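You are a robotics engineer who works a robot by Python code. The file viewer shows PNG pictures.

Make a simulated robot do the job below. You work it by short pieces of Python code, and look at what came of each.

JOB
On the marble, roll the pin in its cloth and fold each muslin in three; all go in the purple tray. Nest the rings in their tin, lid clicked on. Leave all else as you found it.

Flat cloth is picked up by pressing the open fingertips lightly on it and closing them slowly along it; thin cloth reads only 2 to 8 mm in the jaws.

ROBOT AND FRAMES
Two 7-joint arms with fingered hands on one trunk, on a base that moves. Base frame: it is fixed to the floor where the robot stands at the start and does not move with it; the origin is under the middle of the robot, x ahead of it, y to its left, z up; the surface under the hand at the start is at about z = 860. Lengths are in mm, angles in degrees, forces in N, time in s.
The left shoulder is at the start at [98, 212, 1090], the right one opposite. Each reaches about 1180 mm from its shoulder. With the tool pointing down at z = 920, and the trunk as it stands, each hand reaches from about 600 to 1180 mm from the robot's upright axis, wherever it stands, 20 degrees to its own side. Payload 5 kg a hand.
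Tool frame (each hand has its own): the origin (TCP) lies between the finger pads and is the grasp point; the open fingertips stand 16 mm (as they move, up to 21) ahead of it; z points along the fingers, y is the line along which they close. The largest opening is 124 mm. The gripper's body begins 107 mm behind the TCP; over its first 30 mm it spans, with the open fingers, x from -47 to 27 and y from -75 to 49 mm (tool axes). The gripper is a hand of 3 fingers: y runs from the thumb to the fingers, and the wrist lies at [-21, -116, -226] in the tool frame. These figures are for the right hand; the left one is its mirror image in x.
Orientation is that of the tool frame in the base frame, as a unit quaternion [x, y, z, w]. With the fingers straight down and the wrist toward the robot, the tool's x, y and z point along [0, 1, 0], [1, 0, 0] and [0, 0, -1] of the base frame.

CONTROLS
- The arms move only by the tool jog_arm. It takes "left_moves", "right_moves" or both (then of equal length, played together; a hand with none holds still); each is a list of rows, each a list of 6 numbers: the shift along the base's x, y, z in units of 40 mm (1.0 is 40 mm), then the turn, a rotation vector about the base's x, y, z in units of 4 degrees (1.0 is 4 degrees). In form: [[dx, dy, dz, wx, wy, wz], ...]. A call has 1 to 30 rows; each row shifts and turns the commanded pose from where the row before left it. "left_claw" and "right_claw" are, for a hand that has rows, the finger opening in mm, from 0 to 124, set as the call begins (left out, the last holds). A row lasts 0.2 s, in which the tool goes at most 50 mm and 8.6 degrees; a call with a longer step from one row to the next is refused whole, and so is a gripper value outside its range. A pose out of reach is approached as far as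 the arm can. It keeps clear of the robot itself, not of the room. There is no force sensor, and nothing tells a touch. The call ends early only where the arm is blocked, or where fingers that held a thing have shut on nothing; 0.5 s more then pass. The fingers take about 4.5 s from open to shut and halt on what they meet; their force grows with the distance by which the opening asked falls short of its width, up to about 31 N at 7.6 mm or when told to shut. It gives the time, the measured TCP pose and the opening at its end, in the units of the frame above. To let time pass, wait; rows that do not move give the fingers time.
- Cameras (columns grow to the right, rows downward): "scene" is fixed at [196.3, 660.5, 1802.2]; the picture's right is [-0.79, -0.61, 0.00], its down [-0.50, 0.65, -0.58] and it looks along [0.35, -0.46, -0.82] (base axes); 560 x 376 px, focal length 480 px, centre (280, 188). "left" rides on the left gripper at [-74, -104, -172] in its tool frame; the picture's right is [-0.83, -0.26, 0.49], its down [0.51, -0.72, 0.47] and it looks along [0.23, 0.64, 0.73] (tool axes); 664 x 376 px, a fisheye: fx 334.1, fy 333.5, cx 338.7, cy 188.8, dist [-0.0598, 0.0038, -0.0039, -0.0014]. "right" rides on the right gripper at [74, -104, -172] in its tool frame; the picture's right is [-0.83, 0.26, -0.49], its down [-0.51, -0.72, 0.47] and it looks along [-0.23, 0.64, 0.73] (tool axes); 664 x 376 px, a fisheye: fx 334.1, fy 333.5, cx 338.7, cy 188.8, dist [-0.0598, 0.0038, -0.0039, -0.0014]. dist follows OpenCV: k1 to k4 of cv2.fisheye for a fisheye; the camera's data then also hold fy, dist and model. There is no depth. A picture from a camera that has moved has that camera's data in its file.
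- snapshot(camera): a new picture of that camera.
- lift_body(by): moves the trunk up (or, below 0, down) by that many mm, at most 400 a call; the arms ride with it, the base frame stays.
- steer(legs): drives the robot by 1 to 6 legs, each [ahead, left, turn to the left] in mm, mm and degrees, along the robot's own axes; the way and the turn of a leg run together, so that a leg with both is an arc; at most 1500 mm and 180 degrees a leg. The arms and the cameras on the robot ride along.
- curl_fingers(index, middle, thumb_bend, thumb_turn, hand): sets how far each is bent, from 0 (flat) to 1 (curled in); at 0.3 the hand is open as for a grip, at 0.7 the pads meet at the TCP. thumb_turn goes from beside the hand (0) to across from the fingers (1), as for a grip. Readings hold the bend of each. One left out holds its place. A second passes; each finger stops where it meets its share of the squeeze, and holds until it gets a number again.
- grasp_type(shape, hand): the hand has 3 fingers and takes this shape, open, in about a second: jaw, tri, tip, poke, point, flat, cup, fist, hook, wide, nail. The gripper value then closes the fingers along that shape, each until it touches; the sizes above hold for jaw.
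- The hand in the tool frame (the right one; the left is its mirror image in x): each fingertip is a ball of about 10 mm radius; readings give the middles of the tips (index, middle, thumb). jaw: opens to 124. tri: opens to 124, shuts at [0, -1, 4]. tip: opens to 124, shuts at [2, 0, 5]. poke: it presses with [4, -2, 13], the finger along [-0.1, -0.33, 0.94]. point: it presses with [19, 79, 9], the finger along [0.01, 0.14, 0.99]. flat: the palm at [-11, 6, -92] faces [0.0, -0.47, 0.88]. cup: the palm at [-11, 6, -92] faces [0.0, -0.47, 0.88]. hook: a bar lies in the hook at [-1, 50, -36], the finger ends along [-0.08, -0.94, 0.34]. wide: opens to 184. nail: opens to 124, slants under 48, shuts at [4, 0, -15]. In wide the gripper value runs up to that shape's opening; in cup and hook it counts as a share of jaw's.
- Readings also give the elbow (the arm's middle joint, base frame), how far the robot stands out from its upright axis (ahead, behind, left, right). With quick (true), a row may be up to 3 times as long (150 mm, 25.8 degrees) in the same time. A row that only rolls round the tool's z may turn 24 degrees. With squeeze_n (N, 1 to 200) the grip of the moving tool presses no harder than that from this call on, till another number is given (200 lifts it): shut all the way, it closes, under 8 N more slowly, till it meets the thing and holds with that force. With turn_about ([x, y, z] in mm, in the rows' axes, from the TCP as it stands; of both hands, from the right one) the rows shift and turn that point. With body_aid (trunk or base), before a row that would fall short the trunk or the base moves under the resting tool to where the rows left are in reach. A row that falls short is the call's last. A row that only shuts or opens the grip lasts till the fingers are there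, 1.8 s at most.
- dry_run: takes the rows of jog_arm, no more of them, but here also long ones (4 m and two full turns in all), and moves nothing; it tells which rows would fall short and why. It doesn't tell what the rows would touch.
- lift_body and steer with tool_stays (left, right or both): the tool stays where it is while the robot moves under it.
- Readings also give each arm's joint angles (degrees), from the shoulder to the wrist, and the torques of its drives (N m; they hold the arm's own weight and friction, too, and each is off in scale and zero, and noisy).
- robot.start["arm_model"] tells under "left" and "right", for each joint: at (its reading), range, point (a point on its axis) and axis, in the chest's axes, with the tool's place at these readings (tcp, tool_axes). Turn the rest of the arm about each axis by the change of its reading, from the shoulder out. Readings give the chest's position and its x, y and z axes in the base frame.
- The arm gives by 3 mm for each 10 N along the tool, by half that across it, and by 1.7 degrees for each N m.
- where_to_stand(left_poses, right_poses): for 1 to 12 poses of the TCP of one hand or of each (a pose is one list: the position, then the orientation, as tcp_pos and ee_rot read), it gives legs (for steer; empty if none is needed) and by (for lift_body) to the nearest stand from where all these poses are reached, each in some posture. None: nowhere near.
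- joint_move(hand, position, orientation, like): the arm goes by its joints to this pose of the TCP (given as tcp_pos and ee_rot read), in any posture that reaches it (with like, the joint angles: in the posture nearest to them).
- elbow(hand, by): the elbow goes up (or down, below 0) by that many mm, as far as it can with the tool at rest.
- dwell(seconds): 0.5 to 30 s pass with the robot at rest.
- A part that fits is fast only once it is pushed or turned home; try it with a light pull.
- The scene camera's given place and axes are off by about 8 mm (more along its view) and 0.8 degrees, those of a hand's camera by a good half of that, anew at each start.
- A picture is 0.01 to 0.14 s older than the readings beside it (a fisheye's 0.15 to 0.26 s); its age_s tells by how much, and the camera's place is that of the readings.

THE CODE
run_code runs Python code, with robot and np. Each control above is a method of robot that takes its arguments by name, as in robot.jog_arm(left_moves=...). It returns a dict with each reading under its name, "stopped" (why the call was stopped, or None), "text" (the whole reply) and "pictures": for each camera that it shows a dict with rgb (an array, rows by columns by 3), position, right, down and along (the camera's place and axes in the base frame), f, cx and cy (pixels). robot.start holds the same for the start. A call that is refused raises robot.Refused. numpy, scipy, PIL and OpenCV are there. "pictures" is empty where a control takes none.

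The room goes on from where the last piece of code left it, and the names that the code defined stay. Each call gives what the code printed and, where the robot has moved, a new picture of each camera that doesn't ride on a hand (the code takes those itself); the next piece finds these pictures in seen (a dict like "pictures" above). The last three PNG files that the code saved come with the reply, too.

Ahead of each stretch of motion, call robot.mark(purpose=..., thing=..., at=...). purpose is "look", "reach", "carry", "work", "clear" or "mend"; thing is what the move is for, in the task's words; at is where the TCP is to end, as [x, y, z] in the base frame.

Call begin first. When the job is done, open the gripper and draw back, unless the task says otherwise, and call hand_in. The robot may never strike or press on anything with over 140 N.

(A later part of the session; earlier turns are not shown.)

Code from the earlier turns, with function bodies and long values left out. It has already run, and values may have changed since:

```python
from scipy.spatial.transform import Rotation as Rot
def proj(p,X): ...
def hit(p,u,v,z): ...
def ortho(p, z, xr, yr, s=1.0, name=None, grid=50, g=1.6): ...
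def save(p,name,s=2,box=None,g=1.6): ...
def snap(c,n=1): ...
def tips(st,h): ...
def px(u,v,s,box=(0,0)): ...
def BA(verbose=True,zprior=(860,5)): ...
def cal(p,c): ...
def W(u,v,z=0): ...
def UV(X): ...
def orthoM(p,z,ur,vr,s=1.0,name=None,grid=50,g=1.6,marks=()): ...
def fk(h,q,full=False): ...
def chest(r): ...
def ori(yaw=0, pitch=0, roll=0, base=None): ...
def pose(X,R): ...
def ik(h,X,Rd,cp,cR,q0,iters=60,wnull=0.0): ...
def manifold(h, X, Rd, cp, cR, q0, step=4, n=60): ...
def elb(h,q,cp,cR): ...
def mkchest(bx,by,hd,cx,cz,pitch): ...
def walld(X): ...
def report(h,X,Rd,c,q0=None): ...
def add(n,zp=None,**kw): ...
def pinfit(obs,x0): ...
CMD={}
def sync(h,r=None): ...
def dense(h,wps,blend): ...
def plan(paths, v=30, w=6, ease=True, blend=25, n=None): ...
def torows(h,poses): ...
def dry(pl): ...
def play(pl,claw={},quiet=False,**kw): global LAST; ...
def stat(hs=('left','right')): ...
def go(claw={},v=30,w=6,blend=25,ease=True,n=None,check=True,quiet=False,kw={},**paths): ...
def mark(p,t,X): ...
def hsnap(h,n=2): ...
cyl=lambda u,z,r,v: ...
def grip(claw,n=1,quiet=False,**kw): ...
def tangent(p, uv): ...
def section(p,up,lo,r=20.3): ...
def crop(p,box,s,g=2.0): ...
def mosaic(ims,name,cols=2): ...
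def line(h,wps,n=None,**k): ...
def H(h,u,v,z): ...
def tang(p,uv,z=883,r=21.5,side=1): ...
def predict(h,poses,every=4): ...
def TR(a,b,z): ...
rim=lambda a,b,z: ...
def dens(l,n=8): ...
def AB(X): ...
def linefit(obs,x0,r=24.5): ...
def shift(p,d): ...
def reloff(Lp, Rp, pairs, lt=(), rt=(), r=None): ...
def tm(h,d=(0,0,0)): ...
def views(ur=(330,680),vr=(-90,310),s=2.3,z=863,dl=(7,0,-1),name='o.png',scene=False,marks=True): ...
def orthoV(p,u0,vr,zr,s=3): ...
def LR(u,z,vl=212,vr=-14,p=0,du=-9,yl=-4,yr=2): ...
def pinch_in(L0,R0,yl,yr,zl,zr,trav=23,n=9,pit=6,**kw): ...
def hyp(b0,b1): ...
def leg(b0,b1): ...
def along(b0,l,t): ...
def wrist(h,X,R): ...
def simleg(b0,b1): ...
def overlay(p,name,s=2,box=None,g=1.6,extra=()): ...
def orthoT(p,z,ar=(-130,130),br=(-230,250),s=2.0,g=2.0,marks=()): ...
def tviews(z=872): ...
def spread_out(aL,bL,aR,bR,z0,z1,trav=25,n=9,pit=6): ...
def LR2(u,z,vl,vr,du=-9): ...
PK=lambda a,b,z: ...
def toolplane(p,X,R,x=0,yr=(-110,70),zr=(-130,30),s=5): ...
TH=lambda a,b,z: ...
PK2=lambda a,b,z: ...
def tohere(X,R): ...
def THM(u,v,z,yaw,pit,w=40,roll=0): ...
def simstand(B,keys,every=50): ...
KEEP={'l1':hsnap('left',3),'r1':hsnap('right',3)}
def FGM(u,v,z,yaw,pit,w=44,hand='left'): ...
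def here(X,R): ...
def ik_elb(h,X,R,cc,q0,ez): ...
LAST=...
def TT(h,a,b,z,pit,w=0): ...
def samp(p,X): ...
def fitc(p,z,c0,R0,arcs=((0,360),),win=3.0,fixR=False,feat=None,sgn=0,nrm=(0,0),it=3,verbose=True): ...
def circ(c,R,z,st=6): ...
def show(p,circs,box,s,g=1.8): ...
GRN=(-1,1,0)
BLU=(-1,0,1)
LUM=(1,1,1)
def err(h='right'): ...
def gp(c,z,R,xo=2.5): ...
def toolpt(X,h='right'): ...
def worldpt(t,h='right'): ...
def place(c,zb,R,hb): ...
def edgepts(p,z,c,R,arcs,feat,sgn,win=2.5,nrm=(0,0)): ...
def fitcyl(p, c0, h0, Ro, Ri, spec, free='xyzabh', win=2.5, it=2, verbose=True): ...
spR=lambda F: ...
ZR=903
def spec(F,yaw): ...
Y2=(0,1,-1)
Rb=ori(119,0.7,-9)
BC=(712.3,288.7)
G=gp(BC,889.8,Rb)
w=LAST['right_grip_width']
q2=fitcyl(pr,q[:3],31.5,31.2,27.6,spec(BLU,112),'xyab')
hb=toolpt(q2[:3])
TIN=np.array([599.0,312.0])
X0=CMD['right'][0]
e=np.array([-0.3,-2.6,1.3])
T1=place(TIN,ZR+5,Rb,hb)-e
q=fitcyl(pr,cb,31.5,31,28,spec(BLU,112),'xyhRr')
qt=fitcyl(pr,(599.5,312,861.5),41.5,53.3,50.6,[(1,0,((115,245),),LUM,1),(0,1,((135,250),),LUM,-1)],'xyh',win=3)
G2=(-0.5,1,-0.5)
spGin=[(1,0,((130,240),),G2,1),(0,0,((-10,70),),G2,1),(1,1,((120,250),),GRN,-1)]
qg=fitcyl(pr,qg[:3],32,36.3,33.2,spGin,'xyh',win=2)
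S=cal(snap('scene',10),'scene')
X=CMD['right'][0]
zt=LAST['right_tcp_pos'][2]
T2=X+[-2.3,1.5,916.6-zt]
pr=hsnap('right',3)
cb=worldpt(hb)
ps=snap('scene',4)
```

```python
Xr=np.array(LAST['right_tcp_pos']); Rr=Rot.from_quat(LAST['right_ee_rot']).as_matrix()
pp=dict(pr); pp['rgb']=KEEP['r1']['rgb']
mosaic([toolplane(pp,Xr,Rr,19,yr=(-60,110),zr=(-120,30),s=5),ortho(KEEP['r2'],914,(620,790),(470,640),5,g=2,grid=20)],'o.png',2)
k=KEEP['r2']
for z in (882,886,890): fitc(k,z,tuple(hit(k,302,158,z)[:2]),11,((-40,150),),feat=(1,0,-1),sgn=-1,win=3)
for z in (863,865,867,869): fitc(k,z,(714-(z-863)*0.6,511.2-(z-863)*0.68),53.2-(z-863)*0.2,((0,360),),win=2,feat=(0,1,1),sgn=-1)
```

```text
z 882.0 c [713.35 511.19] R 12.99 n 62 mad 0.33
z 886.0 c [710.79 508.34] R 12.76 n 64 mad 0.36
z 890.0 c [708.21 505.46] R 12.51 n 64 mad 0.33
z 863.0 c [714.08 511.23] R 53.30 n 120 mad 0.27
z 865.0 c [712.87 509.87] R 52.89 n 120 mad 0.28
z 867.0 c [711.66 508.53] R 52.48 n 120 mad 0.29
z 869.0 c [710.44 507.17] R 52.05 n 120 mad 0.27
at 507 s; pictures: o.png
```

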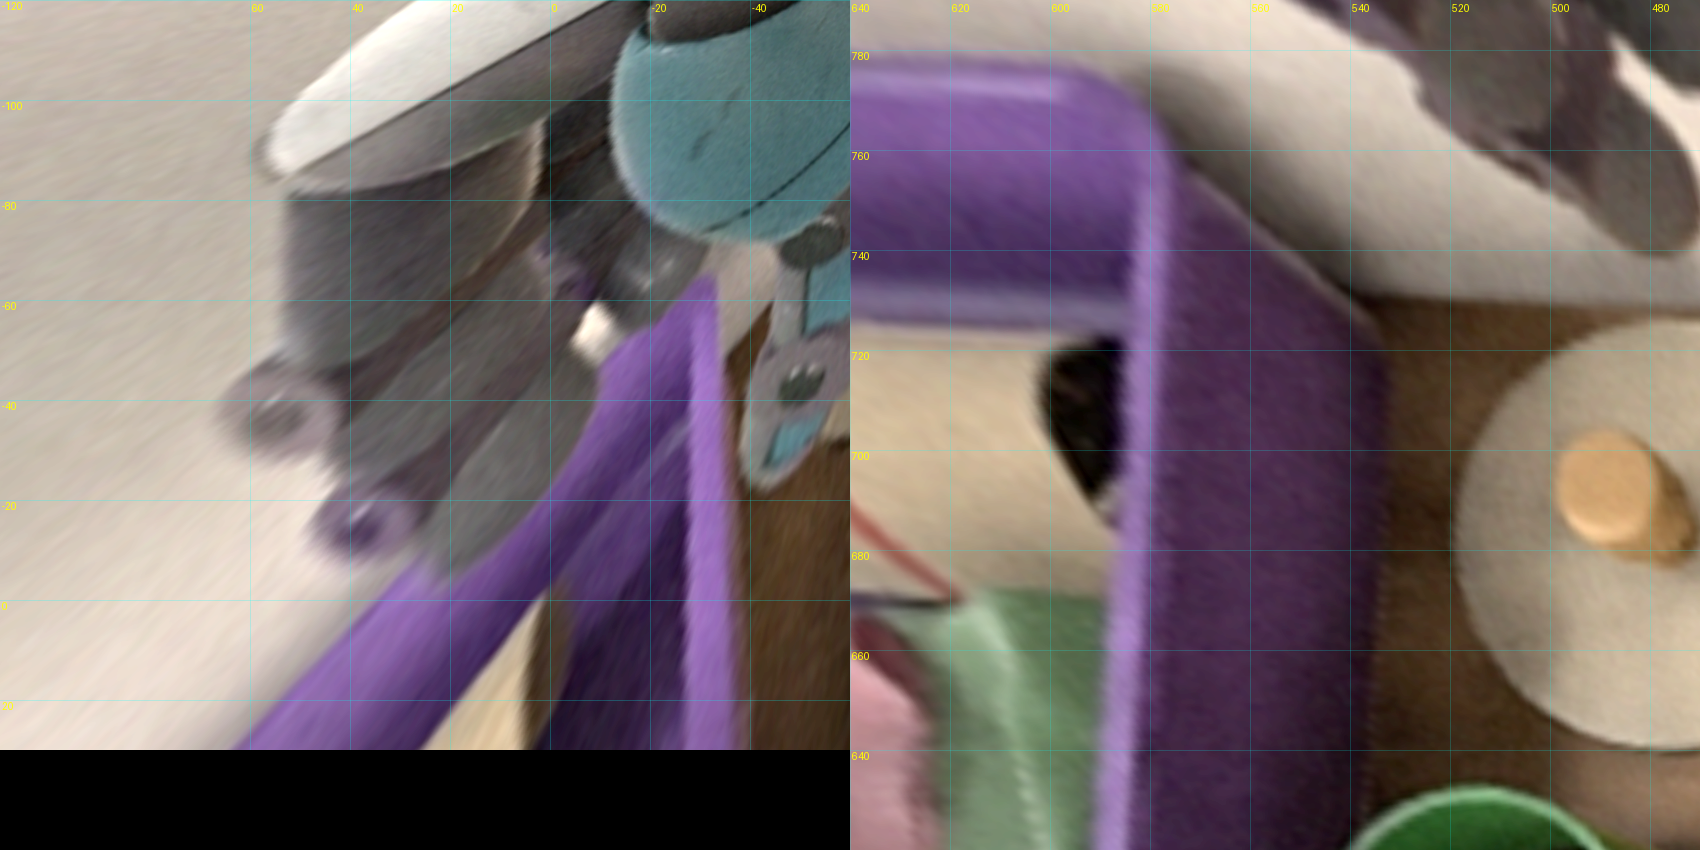

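```python
mark('clear','blue ring',CMD['right'][0]+[0,0,15])
grip({'right':64},n=2,quiet=True)
Rl=ori(101.5,3,-4); LC=(712.8,510.0)
def gl(c,z,R,xo=3.5,yo=-2.2):
    y=R[:,1].copy(); y[2]=0; y/=np.linalg.norm(y); return gp(c,z,R,xo)+yo*y
G=gl(LC,881.7,Rl); e=np.array([-0.6,-2.6,1.0]); X=CMD['right'][0]
mark('reach','lid',G)
go(right=[(X+[1,1,16],Rb),(np.array([650,410,945.]),ori(110,2,-6)),(G+[-10,-14,45]-e,Rl),(G+[0,0,24]-e,Rl)],claw={'right':30},v=[8,22,22,10],w=5,blend=12)
pr=hsnap('right',5); ps=snap('scene',8); print(err(),tips(LAST,'right').round(1))
c,R=fitc(pr,865,LC,52.9,((60,240),),win=4,feat=(0,1,1),sgn=-1); fitc(pr,865,LC,52.9,((60,240),),win=4,feat=(0,1,1),sgn=-1,fixR=True)
tp_=tips(LAST,'right')
mosaic([show(pr,[circ(c,52.9,865),circ(c,12.5,883,20),sum([circ(t[:2],10,878,20) for t in tp_],[])],(180,100,420,356),4),crop(ps,(195,190,275,270),11)],'r.png',2)
```

```text
t512.2 right uvz [ 89.2 869.2 906.7] err [ 1.1 -1.6  2. ] [-0.2  0.1  0.2] w 30.7 tips [[8.2, 25.2, 5.3], [-15.8, 25.2, 5.3], [-0.7, -26.2, 2.8]] 
    q [ 58.  39. -57. 107.  55. -59.  -3.] tq [29.09, 8.36, 17.2, 10.48, -0.18, 1.3, -0.06] elb [ 167.  308. 1077.] wall 395
[-0.4863268  -1.93375759  2.        ] [[717.6 536.1 902.1]
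 [736.8 521.9 903.7]
 [694.1 489.5 902.7]]
z 865.0 c [712.82 511.39] R 53.28 n 60 mad 0.31
z 865.0 c [712.7  511.78] R 52.90 n 60 mad 0.29
at 512 s; pictures: scene, r.png
```

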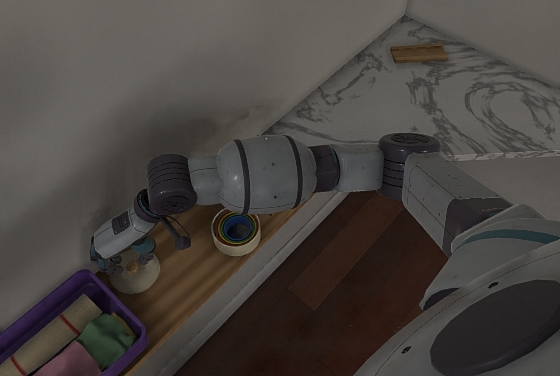

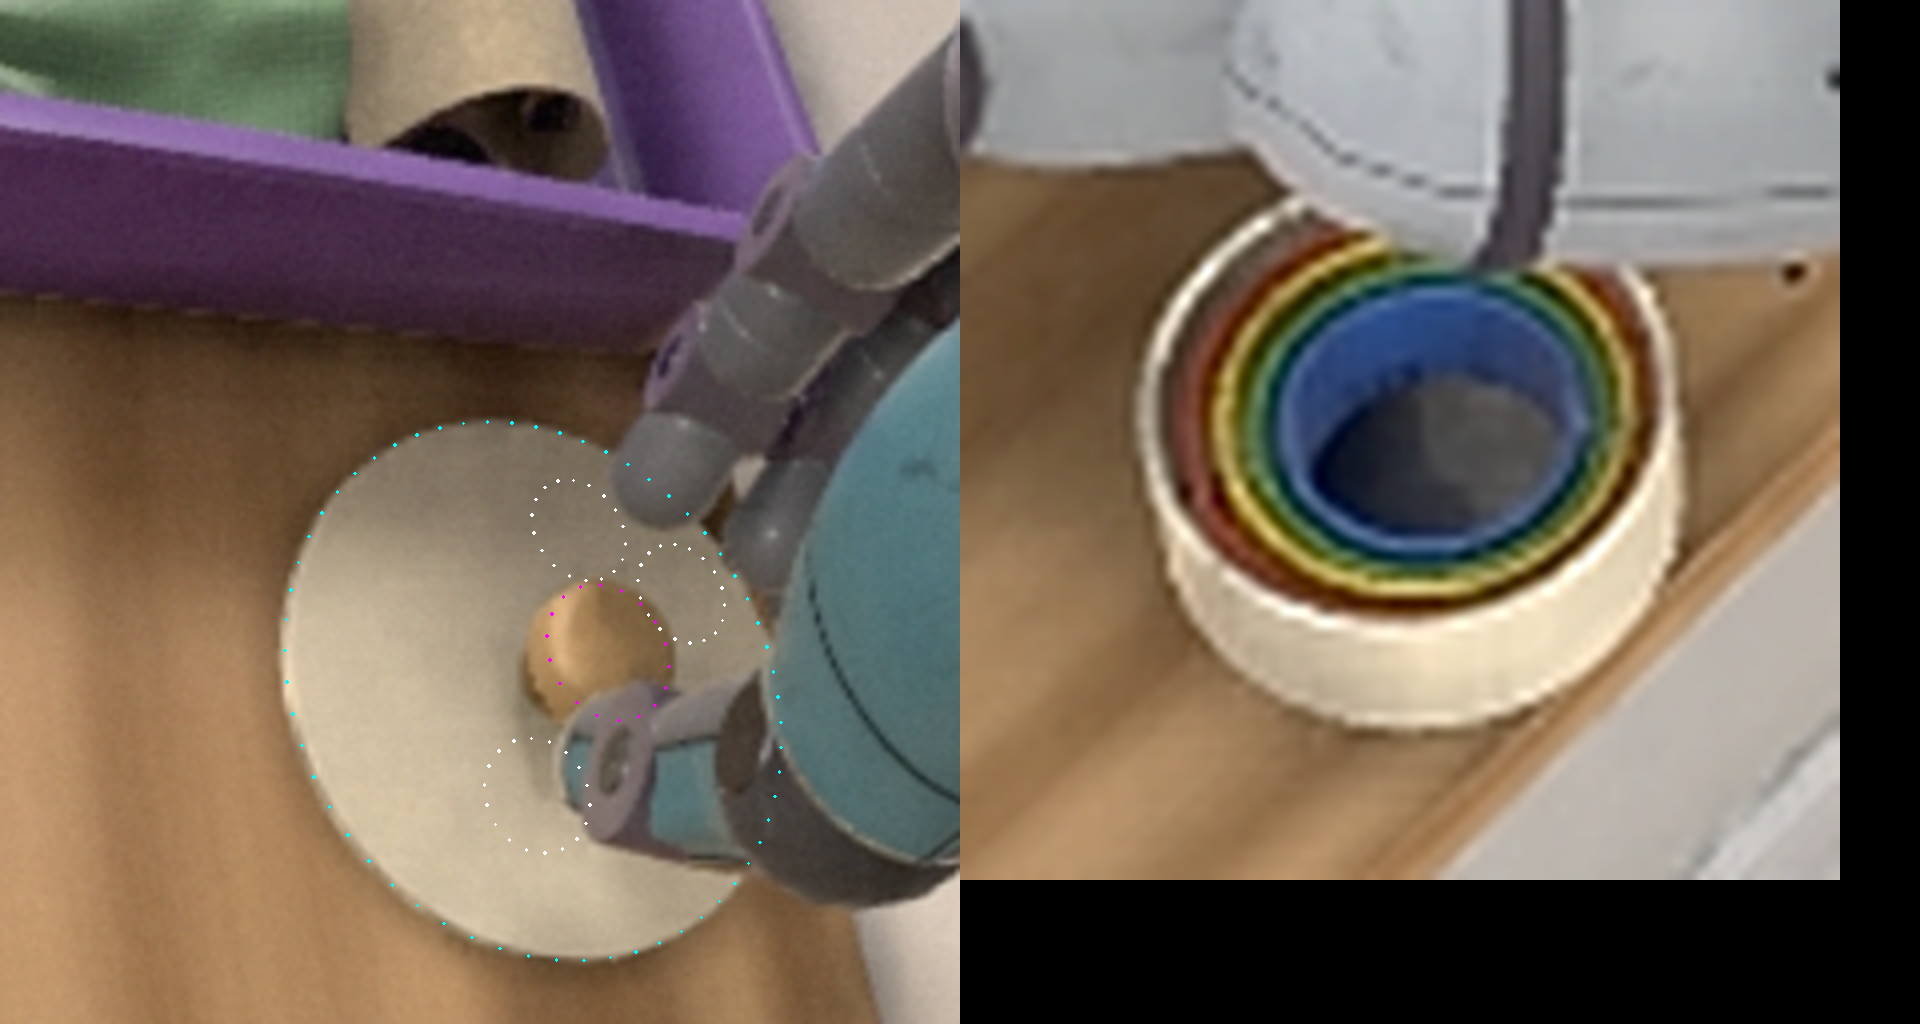

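```python
X=CMD['right'][0]; zt=LAST['right_tcp_pos'][2]
go(right=[(X+[0,0,-12],Rl),(X+[0,0,881.5-zt],Rl)],v=[8,6],w=3,blend=3)
print(tips(LAST,'right').round(1),err())
grip({'right':0},n=4,squeeze_n=22)
w=LAST['right_grip_width']; print(tips(LAST,'right').round(1),w)
pr=hsnap('right',4); ps=snap('scene',6)
c,R=fitc(pr,865,(713,512),52.9,((60,240),),win=5,feat=(0,1,1),sgn=-1)
mosaic([show(pr,[circ(c,R,865)],(180,100,420,356),4),crop(ps,(70,210,180,320),8)],'r.png',2)
```

```text
t513.4 right uvz [ 90.2 868.9 883.9] err [ 2.1 -2.   4.4] [-0.1 -0.   0.2] w 30.7 tips [[8.2, 25.2, 5.3], [-15.8, 25.2, 5.3], [-0.7, -26.2, 2.8]] 
    q [ 57.  38. -58. 105.  54. -57.  -4.] tq [26.28, 7.96, 14.72, 8.92, -0.15, 1.18, -0.12] elb [ 161.  306. 1069.] wall 401
[[718.  535.1 879.3]
 [737.2 520.9 881. ]
 [694.5 488.5 879.8]] [-0.0863268  -2.93375759  4.4       ]
t515.6 right uvz [ 90.1 868.4 883.8] err [ 2.  -2.5  4.3] [-0.2 -0.1  0.2] w 14.2 tips [[9.1, 18.8, 4.9], [-16.2, 14.5, 5.5], [0.4, -18.1, 4.6]] 
    q [ 57.  38. -58. 105.  54. -57.  -4.] tq [25.85, 8.34, 15.1, 9.46, -0.07, 1.15, -0.05] elb [ 161.  306. 1069.] wall 400
[[713.  530.3 879.2]
 [730.7 511.8 880.2]
 [698.  495.5 878.3]] 14.2
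z 865.0 c [713.89 511.2 ] R 53.16 n 53 mad 0.22
at 516 s; pictures: scene, r.png
```

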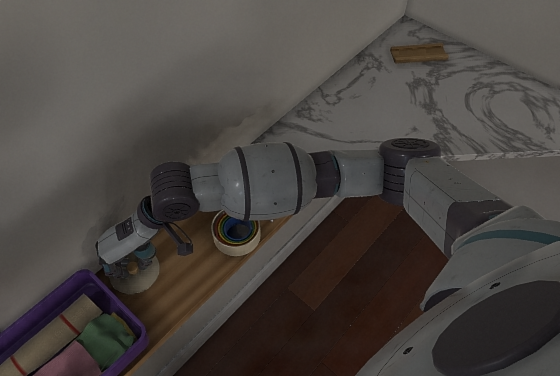

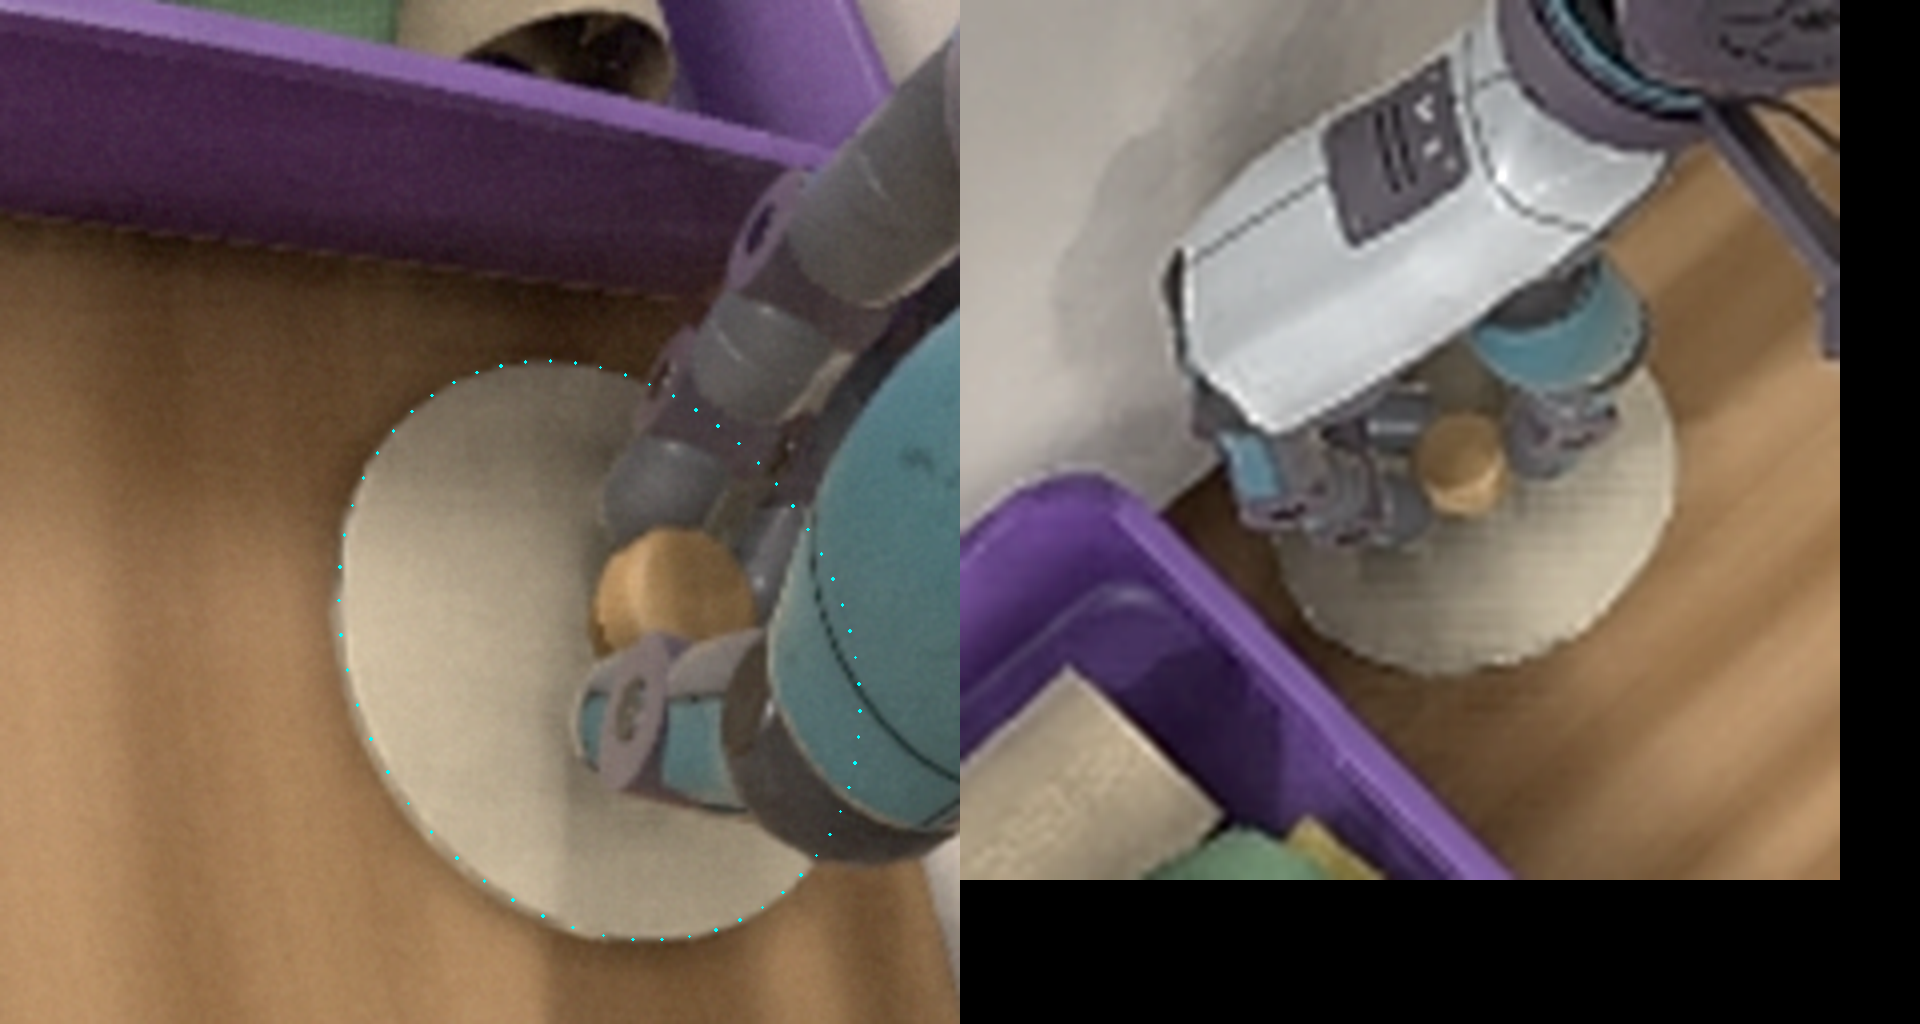

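```python
c,R=fitc(pr,866,(713,511),52.9,((60,250),),win=3,feat=(0,1,1),sgn=-1)
hb=toolpt([c[0],c[1],866]); print(hb)
TIN=np.array([600.0,312.9])
X0=CMD['right'][0]; e=np.array([-0.4,-2.7,1.4])
T1=place(TIN,ZR+14,Rl,hb)-e
mark('carry','lid',T1-[0,0,12])
go(right=[(X0+[-3,-4,24],Rl),(X0+[-25,-45,60],Rl),(T1+[8,14,8],Rl),(T1,Rl)],v=[9,18,24,8],blend=15)
pr=hsnap('right',5); ps=snap('scene',8); pl=hsnap('left',6)
cb=worldpt(hb); print(cb,LAST['right_grip_width'])
c,R=fitc(pr,cb[2],cb[:2],52.9,((60,250),),win=3,feat=LUM,sgn=0)
qt=fitcyl(pr,(600,313,861.5),41.5,53.3,50.6,[(1,0,((130,215),),LUM,1),(0,1,((125,240),),LUM,-1)],'xyh',win=3)
mosaic([show(pr,[circ(c,R,cb[2]),circ(qt[:2],53.3,903),circ(qt[:2],53.3,861.5)],(200,160,410,376),4.6,1.5),crop(ps,(195,180,275,265),11,1.7)],'r.png',2)
save(pl,'l.png',9,(310,0,420,80),1.6)
```

```text
z 866.0 c [713.1  510.91] R 52.88 n 62 mad 0.28
[-1.6109669   2.64120702 18.10717585]
t519.1 right uvz [163.5 651.9 935.7] err [ 2.4 -2.3  2.3] [-0.1 -0.   0.1] w 14.8 tips [[8.6, 19.0, 3.5], [-14.8, 15.3, 5.0], [0.4, -18.1, 4.6]] 
    q [ 49.  68. -51. 121.  73. -47. -14.] tq [18.8, 20.1, 18.61, 7.47, 0.18, 1.44, -0.02] elb [ 171.   88. 1192.] wall 533
[600.2131083  312.2398058  917.90487921] 14.8
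z 917.9 c [598.94 312.61] R 53.80 n 61 mad 0.31
bottom [598.  310.3 861.5] tilt [0. 0.] h 47.6 Ro 53.3 Ri 50.6 n [19, 26] mad 0.40
at 519 s; pictures: scene, r.png, l.png
```

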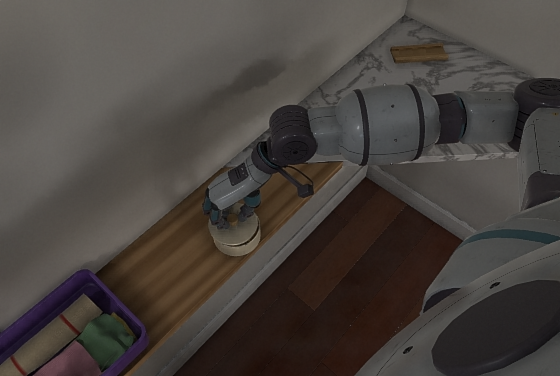

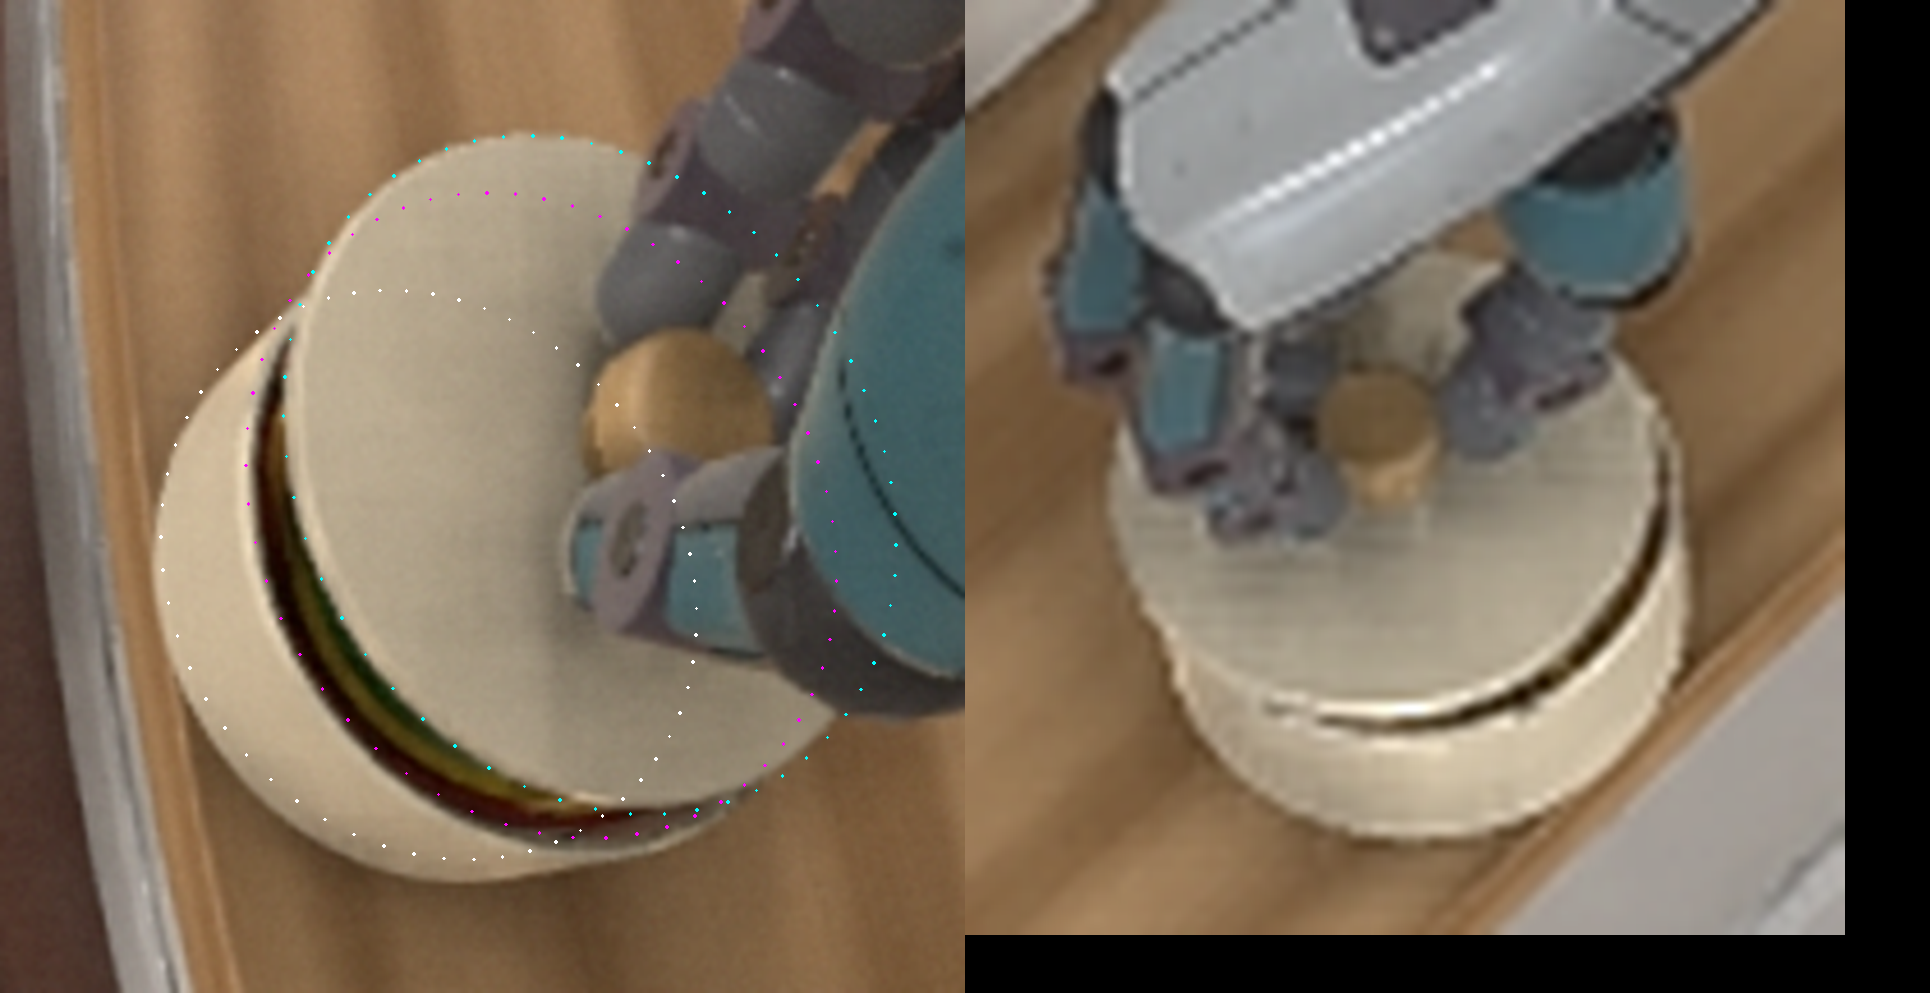

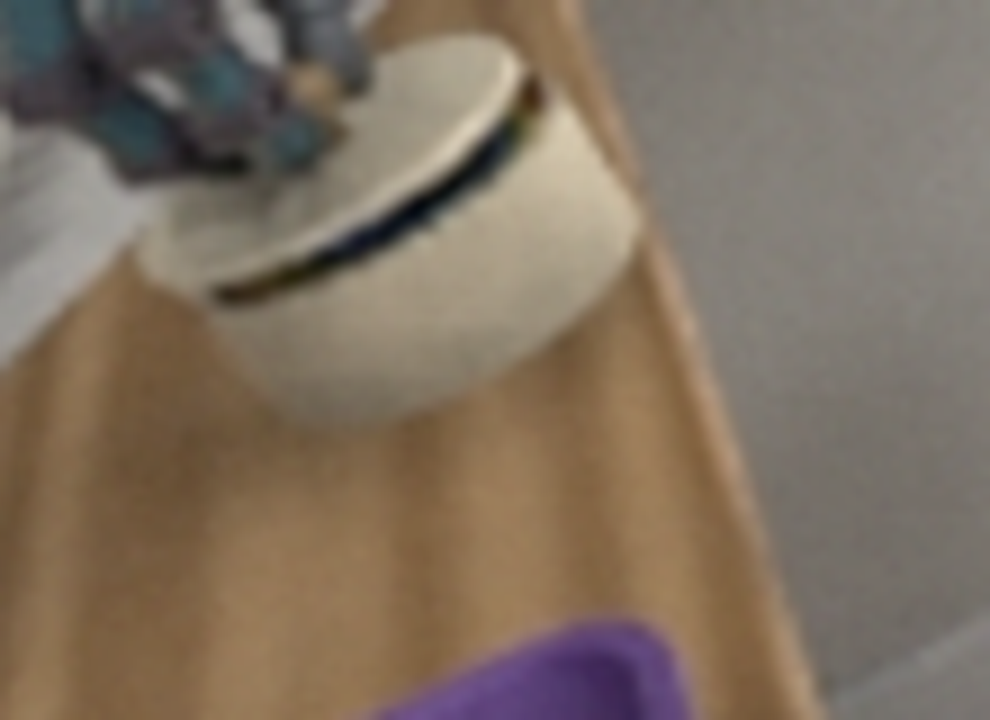

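```python
print('tin, right cam')
c1,R1=fitc(pr,861.5,(598,308),53.3,((115,255),),win=5,feat=(0,0,1),sgn=-1)
c1,R1=fitc(pr,861.5,c1,53.3,((115,255),),win=2,feat=(0,0,1),sgn=-1,fixR=True)
c2,R2=fitc(pr,903,c1,50.5,((135,245),),win=2.5,feat=LUM,sgn=1)
c2,R2=fitc(pr,903,c1,50.5,((135,245),),win=2.5,feat=LUM,sgn=1,fixR=True)
print('lid'); 
c3,R3=fitc(pr,cb[2],cb[:2],53.3,((55,115),(150,290)),win=3,feat=(0,0,1),sgn=-1)
S=cal(ps,'scene')
print('scene tin'); s1,_=fitc(S,861.5,(594,309),53,((100,215),),win=6,feat=(0,0,1),sgn=-1,fixR=True)
mosaic([show(pr,[circ(c3,R3,cb[2]),circ(c2,50.5,903),circ(c1,53.3,861.5)],(200,160,410,376),4.5,1.5),ortho(S,915,(520,680),(235,395),5.8,g=1.7,grid=10)],'r.png',2)
L=pl
mosaic([ortho(L,915,(510,680),(225,395),5.4,g=1.7,grid=10),ortho(L,903,(510,680),(225,395),5.4,g=1.7,grid=10)],'l.png',2)
```

```text
tin, right cam
z 861.5 c [596.2  306.66] R 53.50 n 47 mad 0.11
z 861.5 c [595.95 306.63] R 53.30 n 47 mad 0.10
z 903.0 c [597.52 307.38] R 52.24 n 35 mad 0.10
z 903.0 c [595.63 306.88] R 50.50 n 37 mad 0.22
lid
z 917.9 c [597.84 313.17] R 53.23 n 64 mad 0.20
scene tin
z 861.5 c [591.37 309.93] R 53.00 n 39 mad 0.24
at 519 s; pictures: r.png, l.png
```

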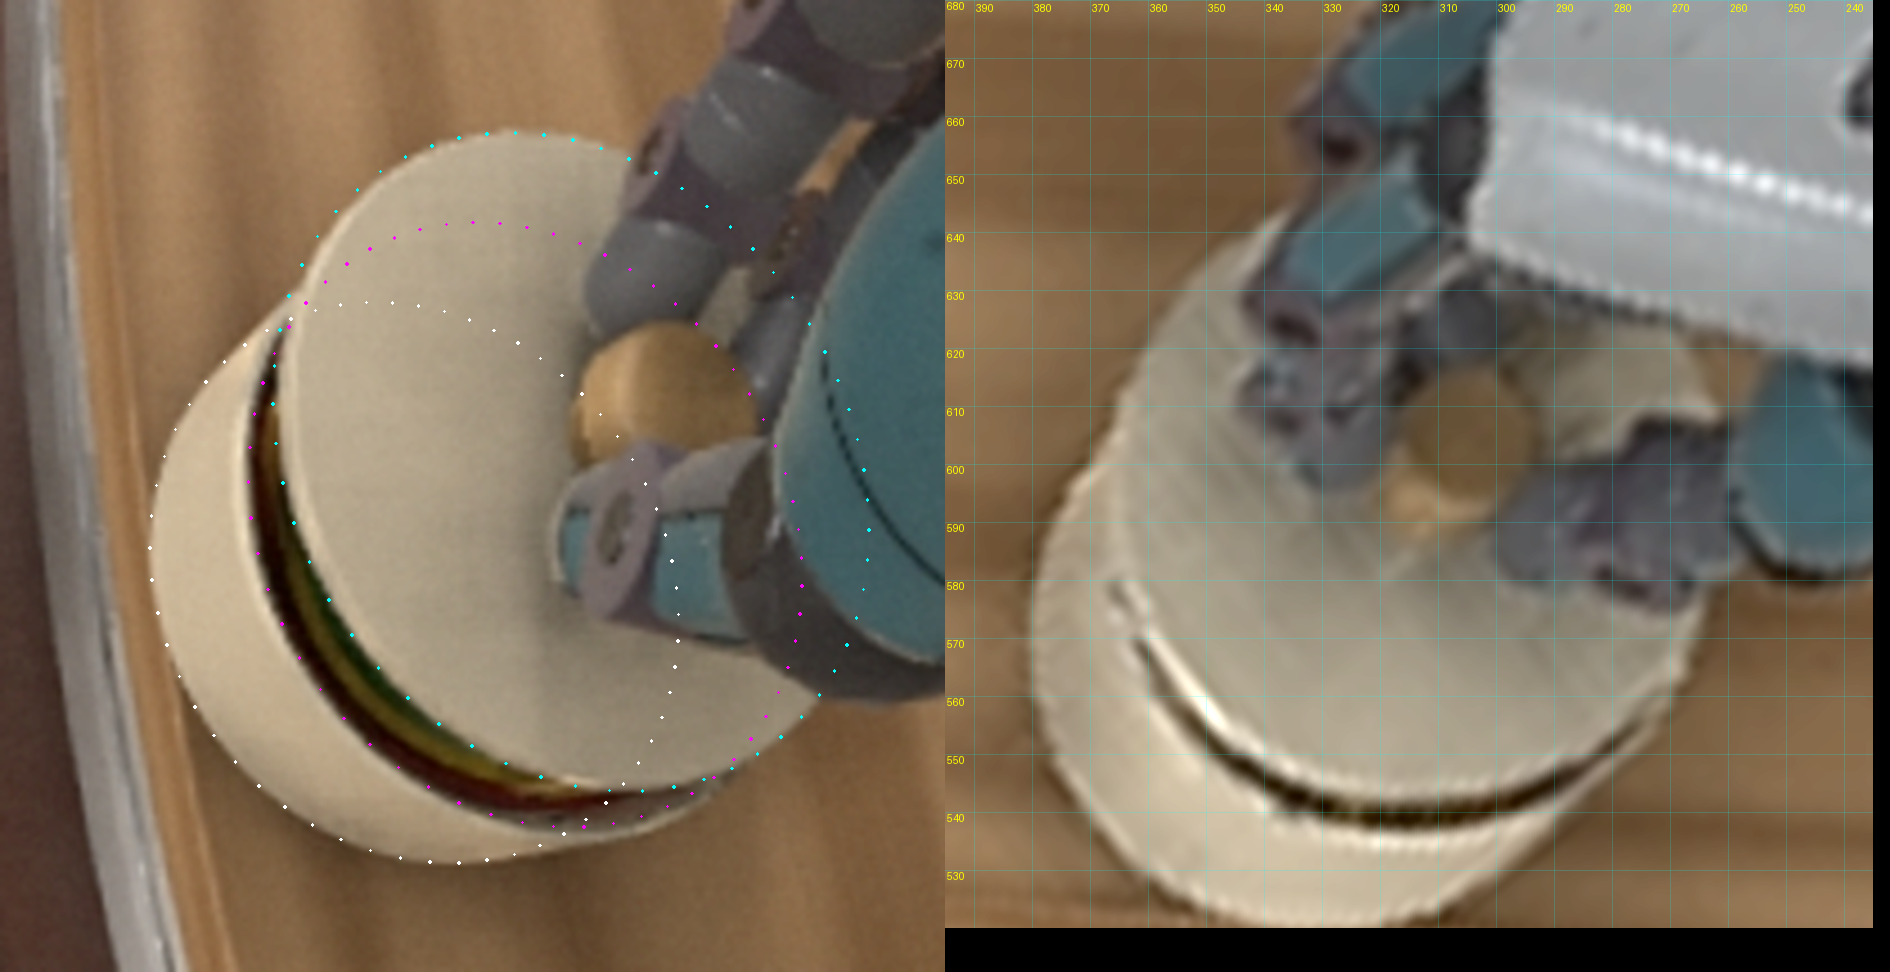

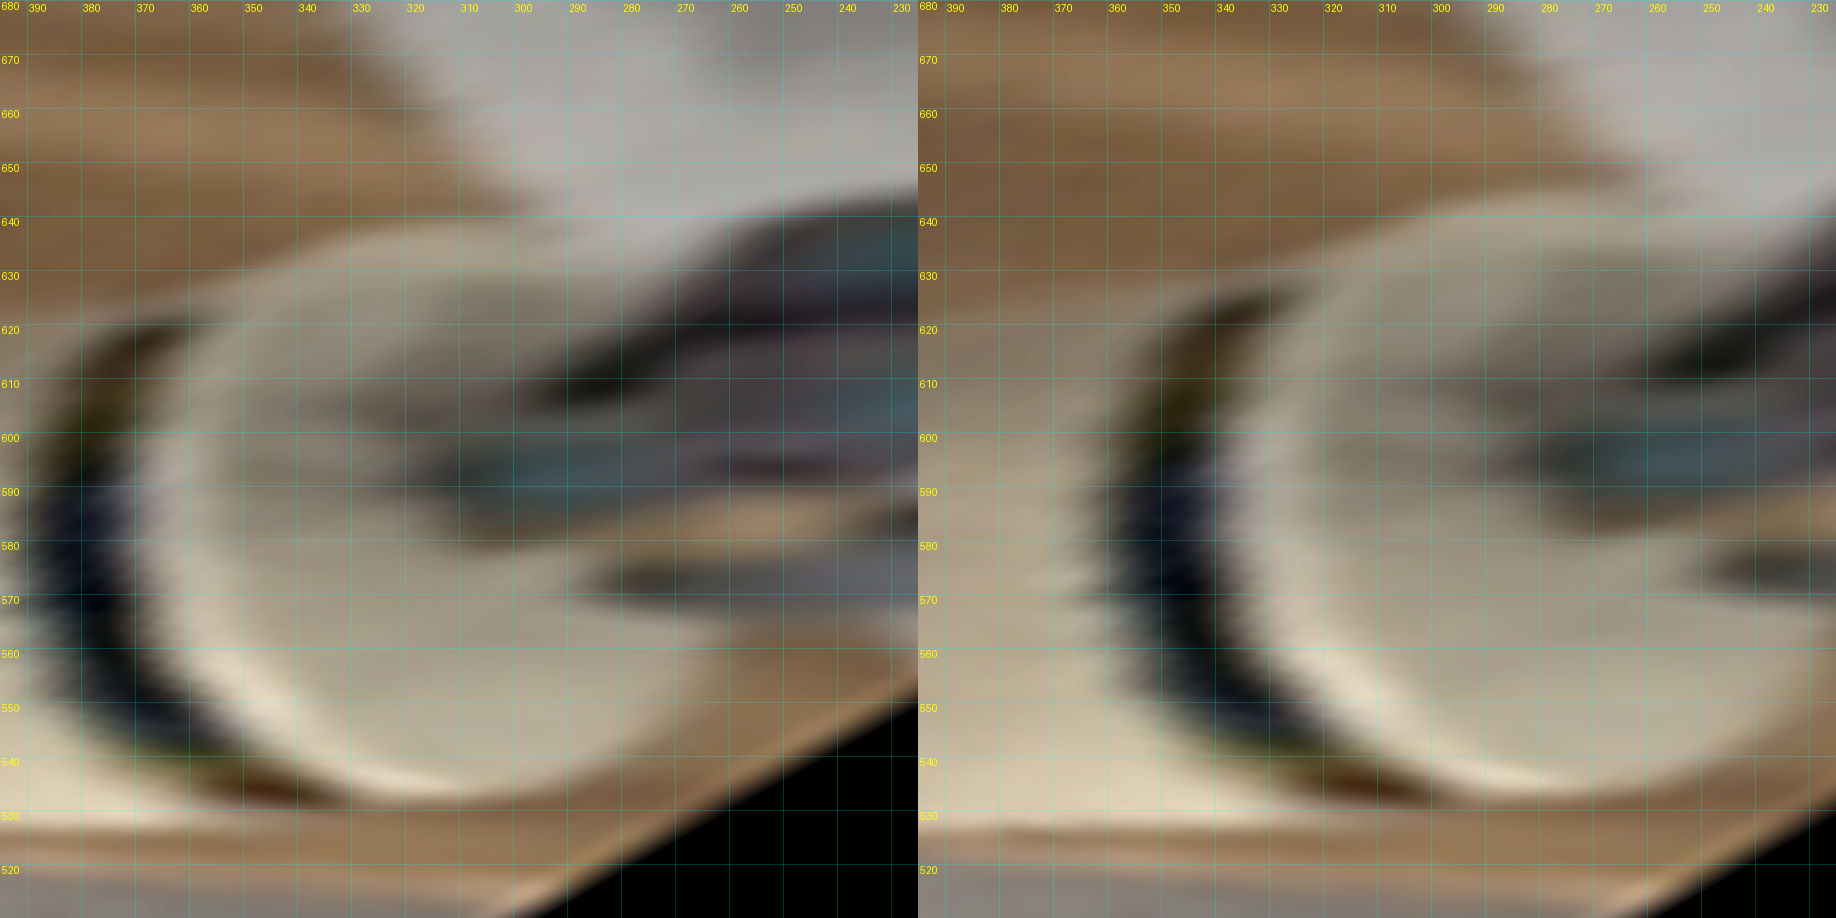

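```python
print(CMD)
print(hb, worldpt(hb))
print(err())
```

```text
{'left': (array([614.00837087, 911.8597779 , 995.        ]), array([[ 9.85850128e-01,  1.66991248e-01,  1.46098411e-02],
       [ 1.67629127e-01, -9.82098671e-01, -8.59225002e-02],
       [ 3.46944695e-18,  8.71557427e-02, -9.96194698e-01]])), 'right': (array([595.96224489, 314.44552099, 933.38804413]), array([[-7.98259052e-01,  5.95978864e-01,  8.71302433e-02],
       [ 5.98261247e-01,  8.01301110e-01,  1.02498589e-04],
       [-6.97564737e-02,  5.22084685e-02, -9.96196923e-01]]))}
[-1.6109669   2.64120702 18.10717585] [600.2131083  312.2398058  917.90487921]
[-0.16224489 -3.34552099  2.31195587]
at 519 s; pictures: none, as the robot has not moved
```

```python
X0=CMD['right'][0].copy()
X1=X0+np.array([-4,-5.5,-4.0])
mark('carry','lid',X1)
go(right=[(X1,Rl)],v=6,blend=2)
print(worldpt(hb),err(),LAST['right_grip_width'])
pr=hsnap('right',3); pl=hsnap('left',3); ps=cal(snap('scene',4),'scene')
c,R=fitc(pr,861.5,(596,306.8),53.3,((115,255),),win=3,feat=(0,0,1),sgn=-1)
u=proj(pr,np.array([596,306.8,900.]));print(u)
u2=proj(ps,np.array([596,306.8,900.]));print(u2)
u3=proj(pl,np.array([596,306.8,900.]));print(u3)
save(crop(pr,(int(u[0]-130),int(u[1]-110),int(u[0]+130),int(u[1]+110)),5,1.5),'a.png')
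save(crop(ps,(int(u2[0]-45),int(u2[1]-45),int(u2[0]+45),int(u2[1]+45)),10,1.5),'b.png')
save(crop(pl,(290,0,410,70),9,1.5),'c.png')
```

```text
t519.8 right uvz [164.2 645.6 931.5] err [ 1.6 -2.   2.1] [-0.   0.   0.2] w 14.8 tips [[8.6, 19.0, 3.5], [-14.8, 15.3, 5.0], [0.4, -18.1, 4.6]] 
    q [ 48.  69. -51. 121.  73. -46. -15.] tq [18.43, 21.17, 18.14, 7.32, 0.2, 1.5, -0.06] elb [ 168.   82. 1195.] wall 531
[595.92244028 307.58083379 913.70987185] [-0.46224489 -2.54552099  2.11195587] 14.8
z 861.5 c [595.82 307.21] R 53.28 n 46 mad 0.11
[326.53783681 265.67831894]
[234.81461301 223.87884803]
[344.69984612  23.27429143]
Traceback (most recent call last):
  File "code204", line 11, in <module>
    save(crop(pr,(int(u[0]-130),int(u[1]-110),int(u[0]+130),int(u[1]+110)),5,1.5),'a.png')
    ~~~~^^^^^^^^^^^^^^^^^^^^^^^^^^^^^^^^^^^^^^^^^^^^^^^^^^^^^^^^^^^^^^^^^^^^^^^^^^^^^^^^^^
  File "code2", line 57, in save
    im=Image.fromarray(bright(p['rgb'],g))
                              ~^^^^^^^
TypeError: 'Image' object is not subscriptable
at 520 s; pictures: scene
```

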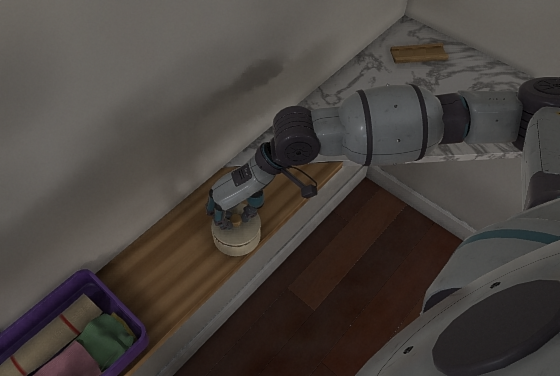

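```python
crop(pr,(int(u[0]-130),int(u[1]-110),int(u[0]+130),int(u[1]+110)),5,1.5).save('a.png')
crop(ps,(int(u2[0]-45),int(u2[1]-45),int(u2[0]+45),int(u2[1]+45)),10,1.5).save('b.png')
crop(pl,(290,0,410,70),9,1.5).save('c.png')
print(pr['position'],pl['position'],ps['position'])
```

```text
[ 458.23259018  265.09986781 1090.91233824] [ 520.12811783 1015.85857156 1157.9745702 ] [ 197.96758996  671.73249646 1812.45675696]
at 520 s; pictures: a.png, b.png, c.png
```

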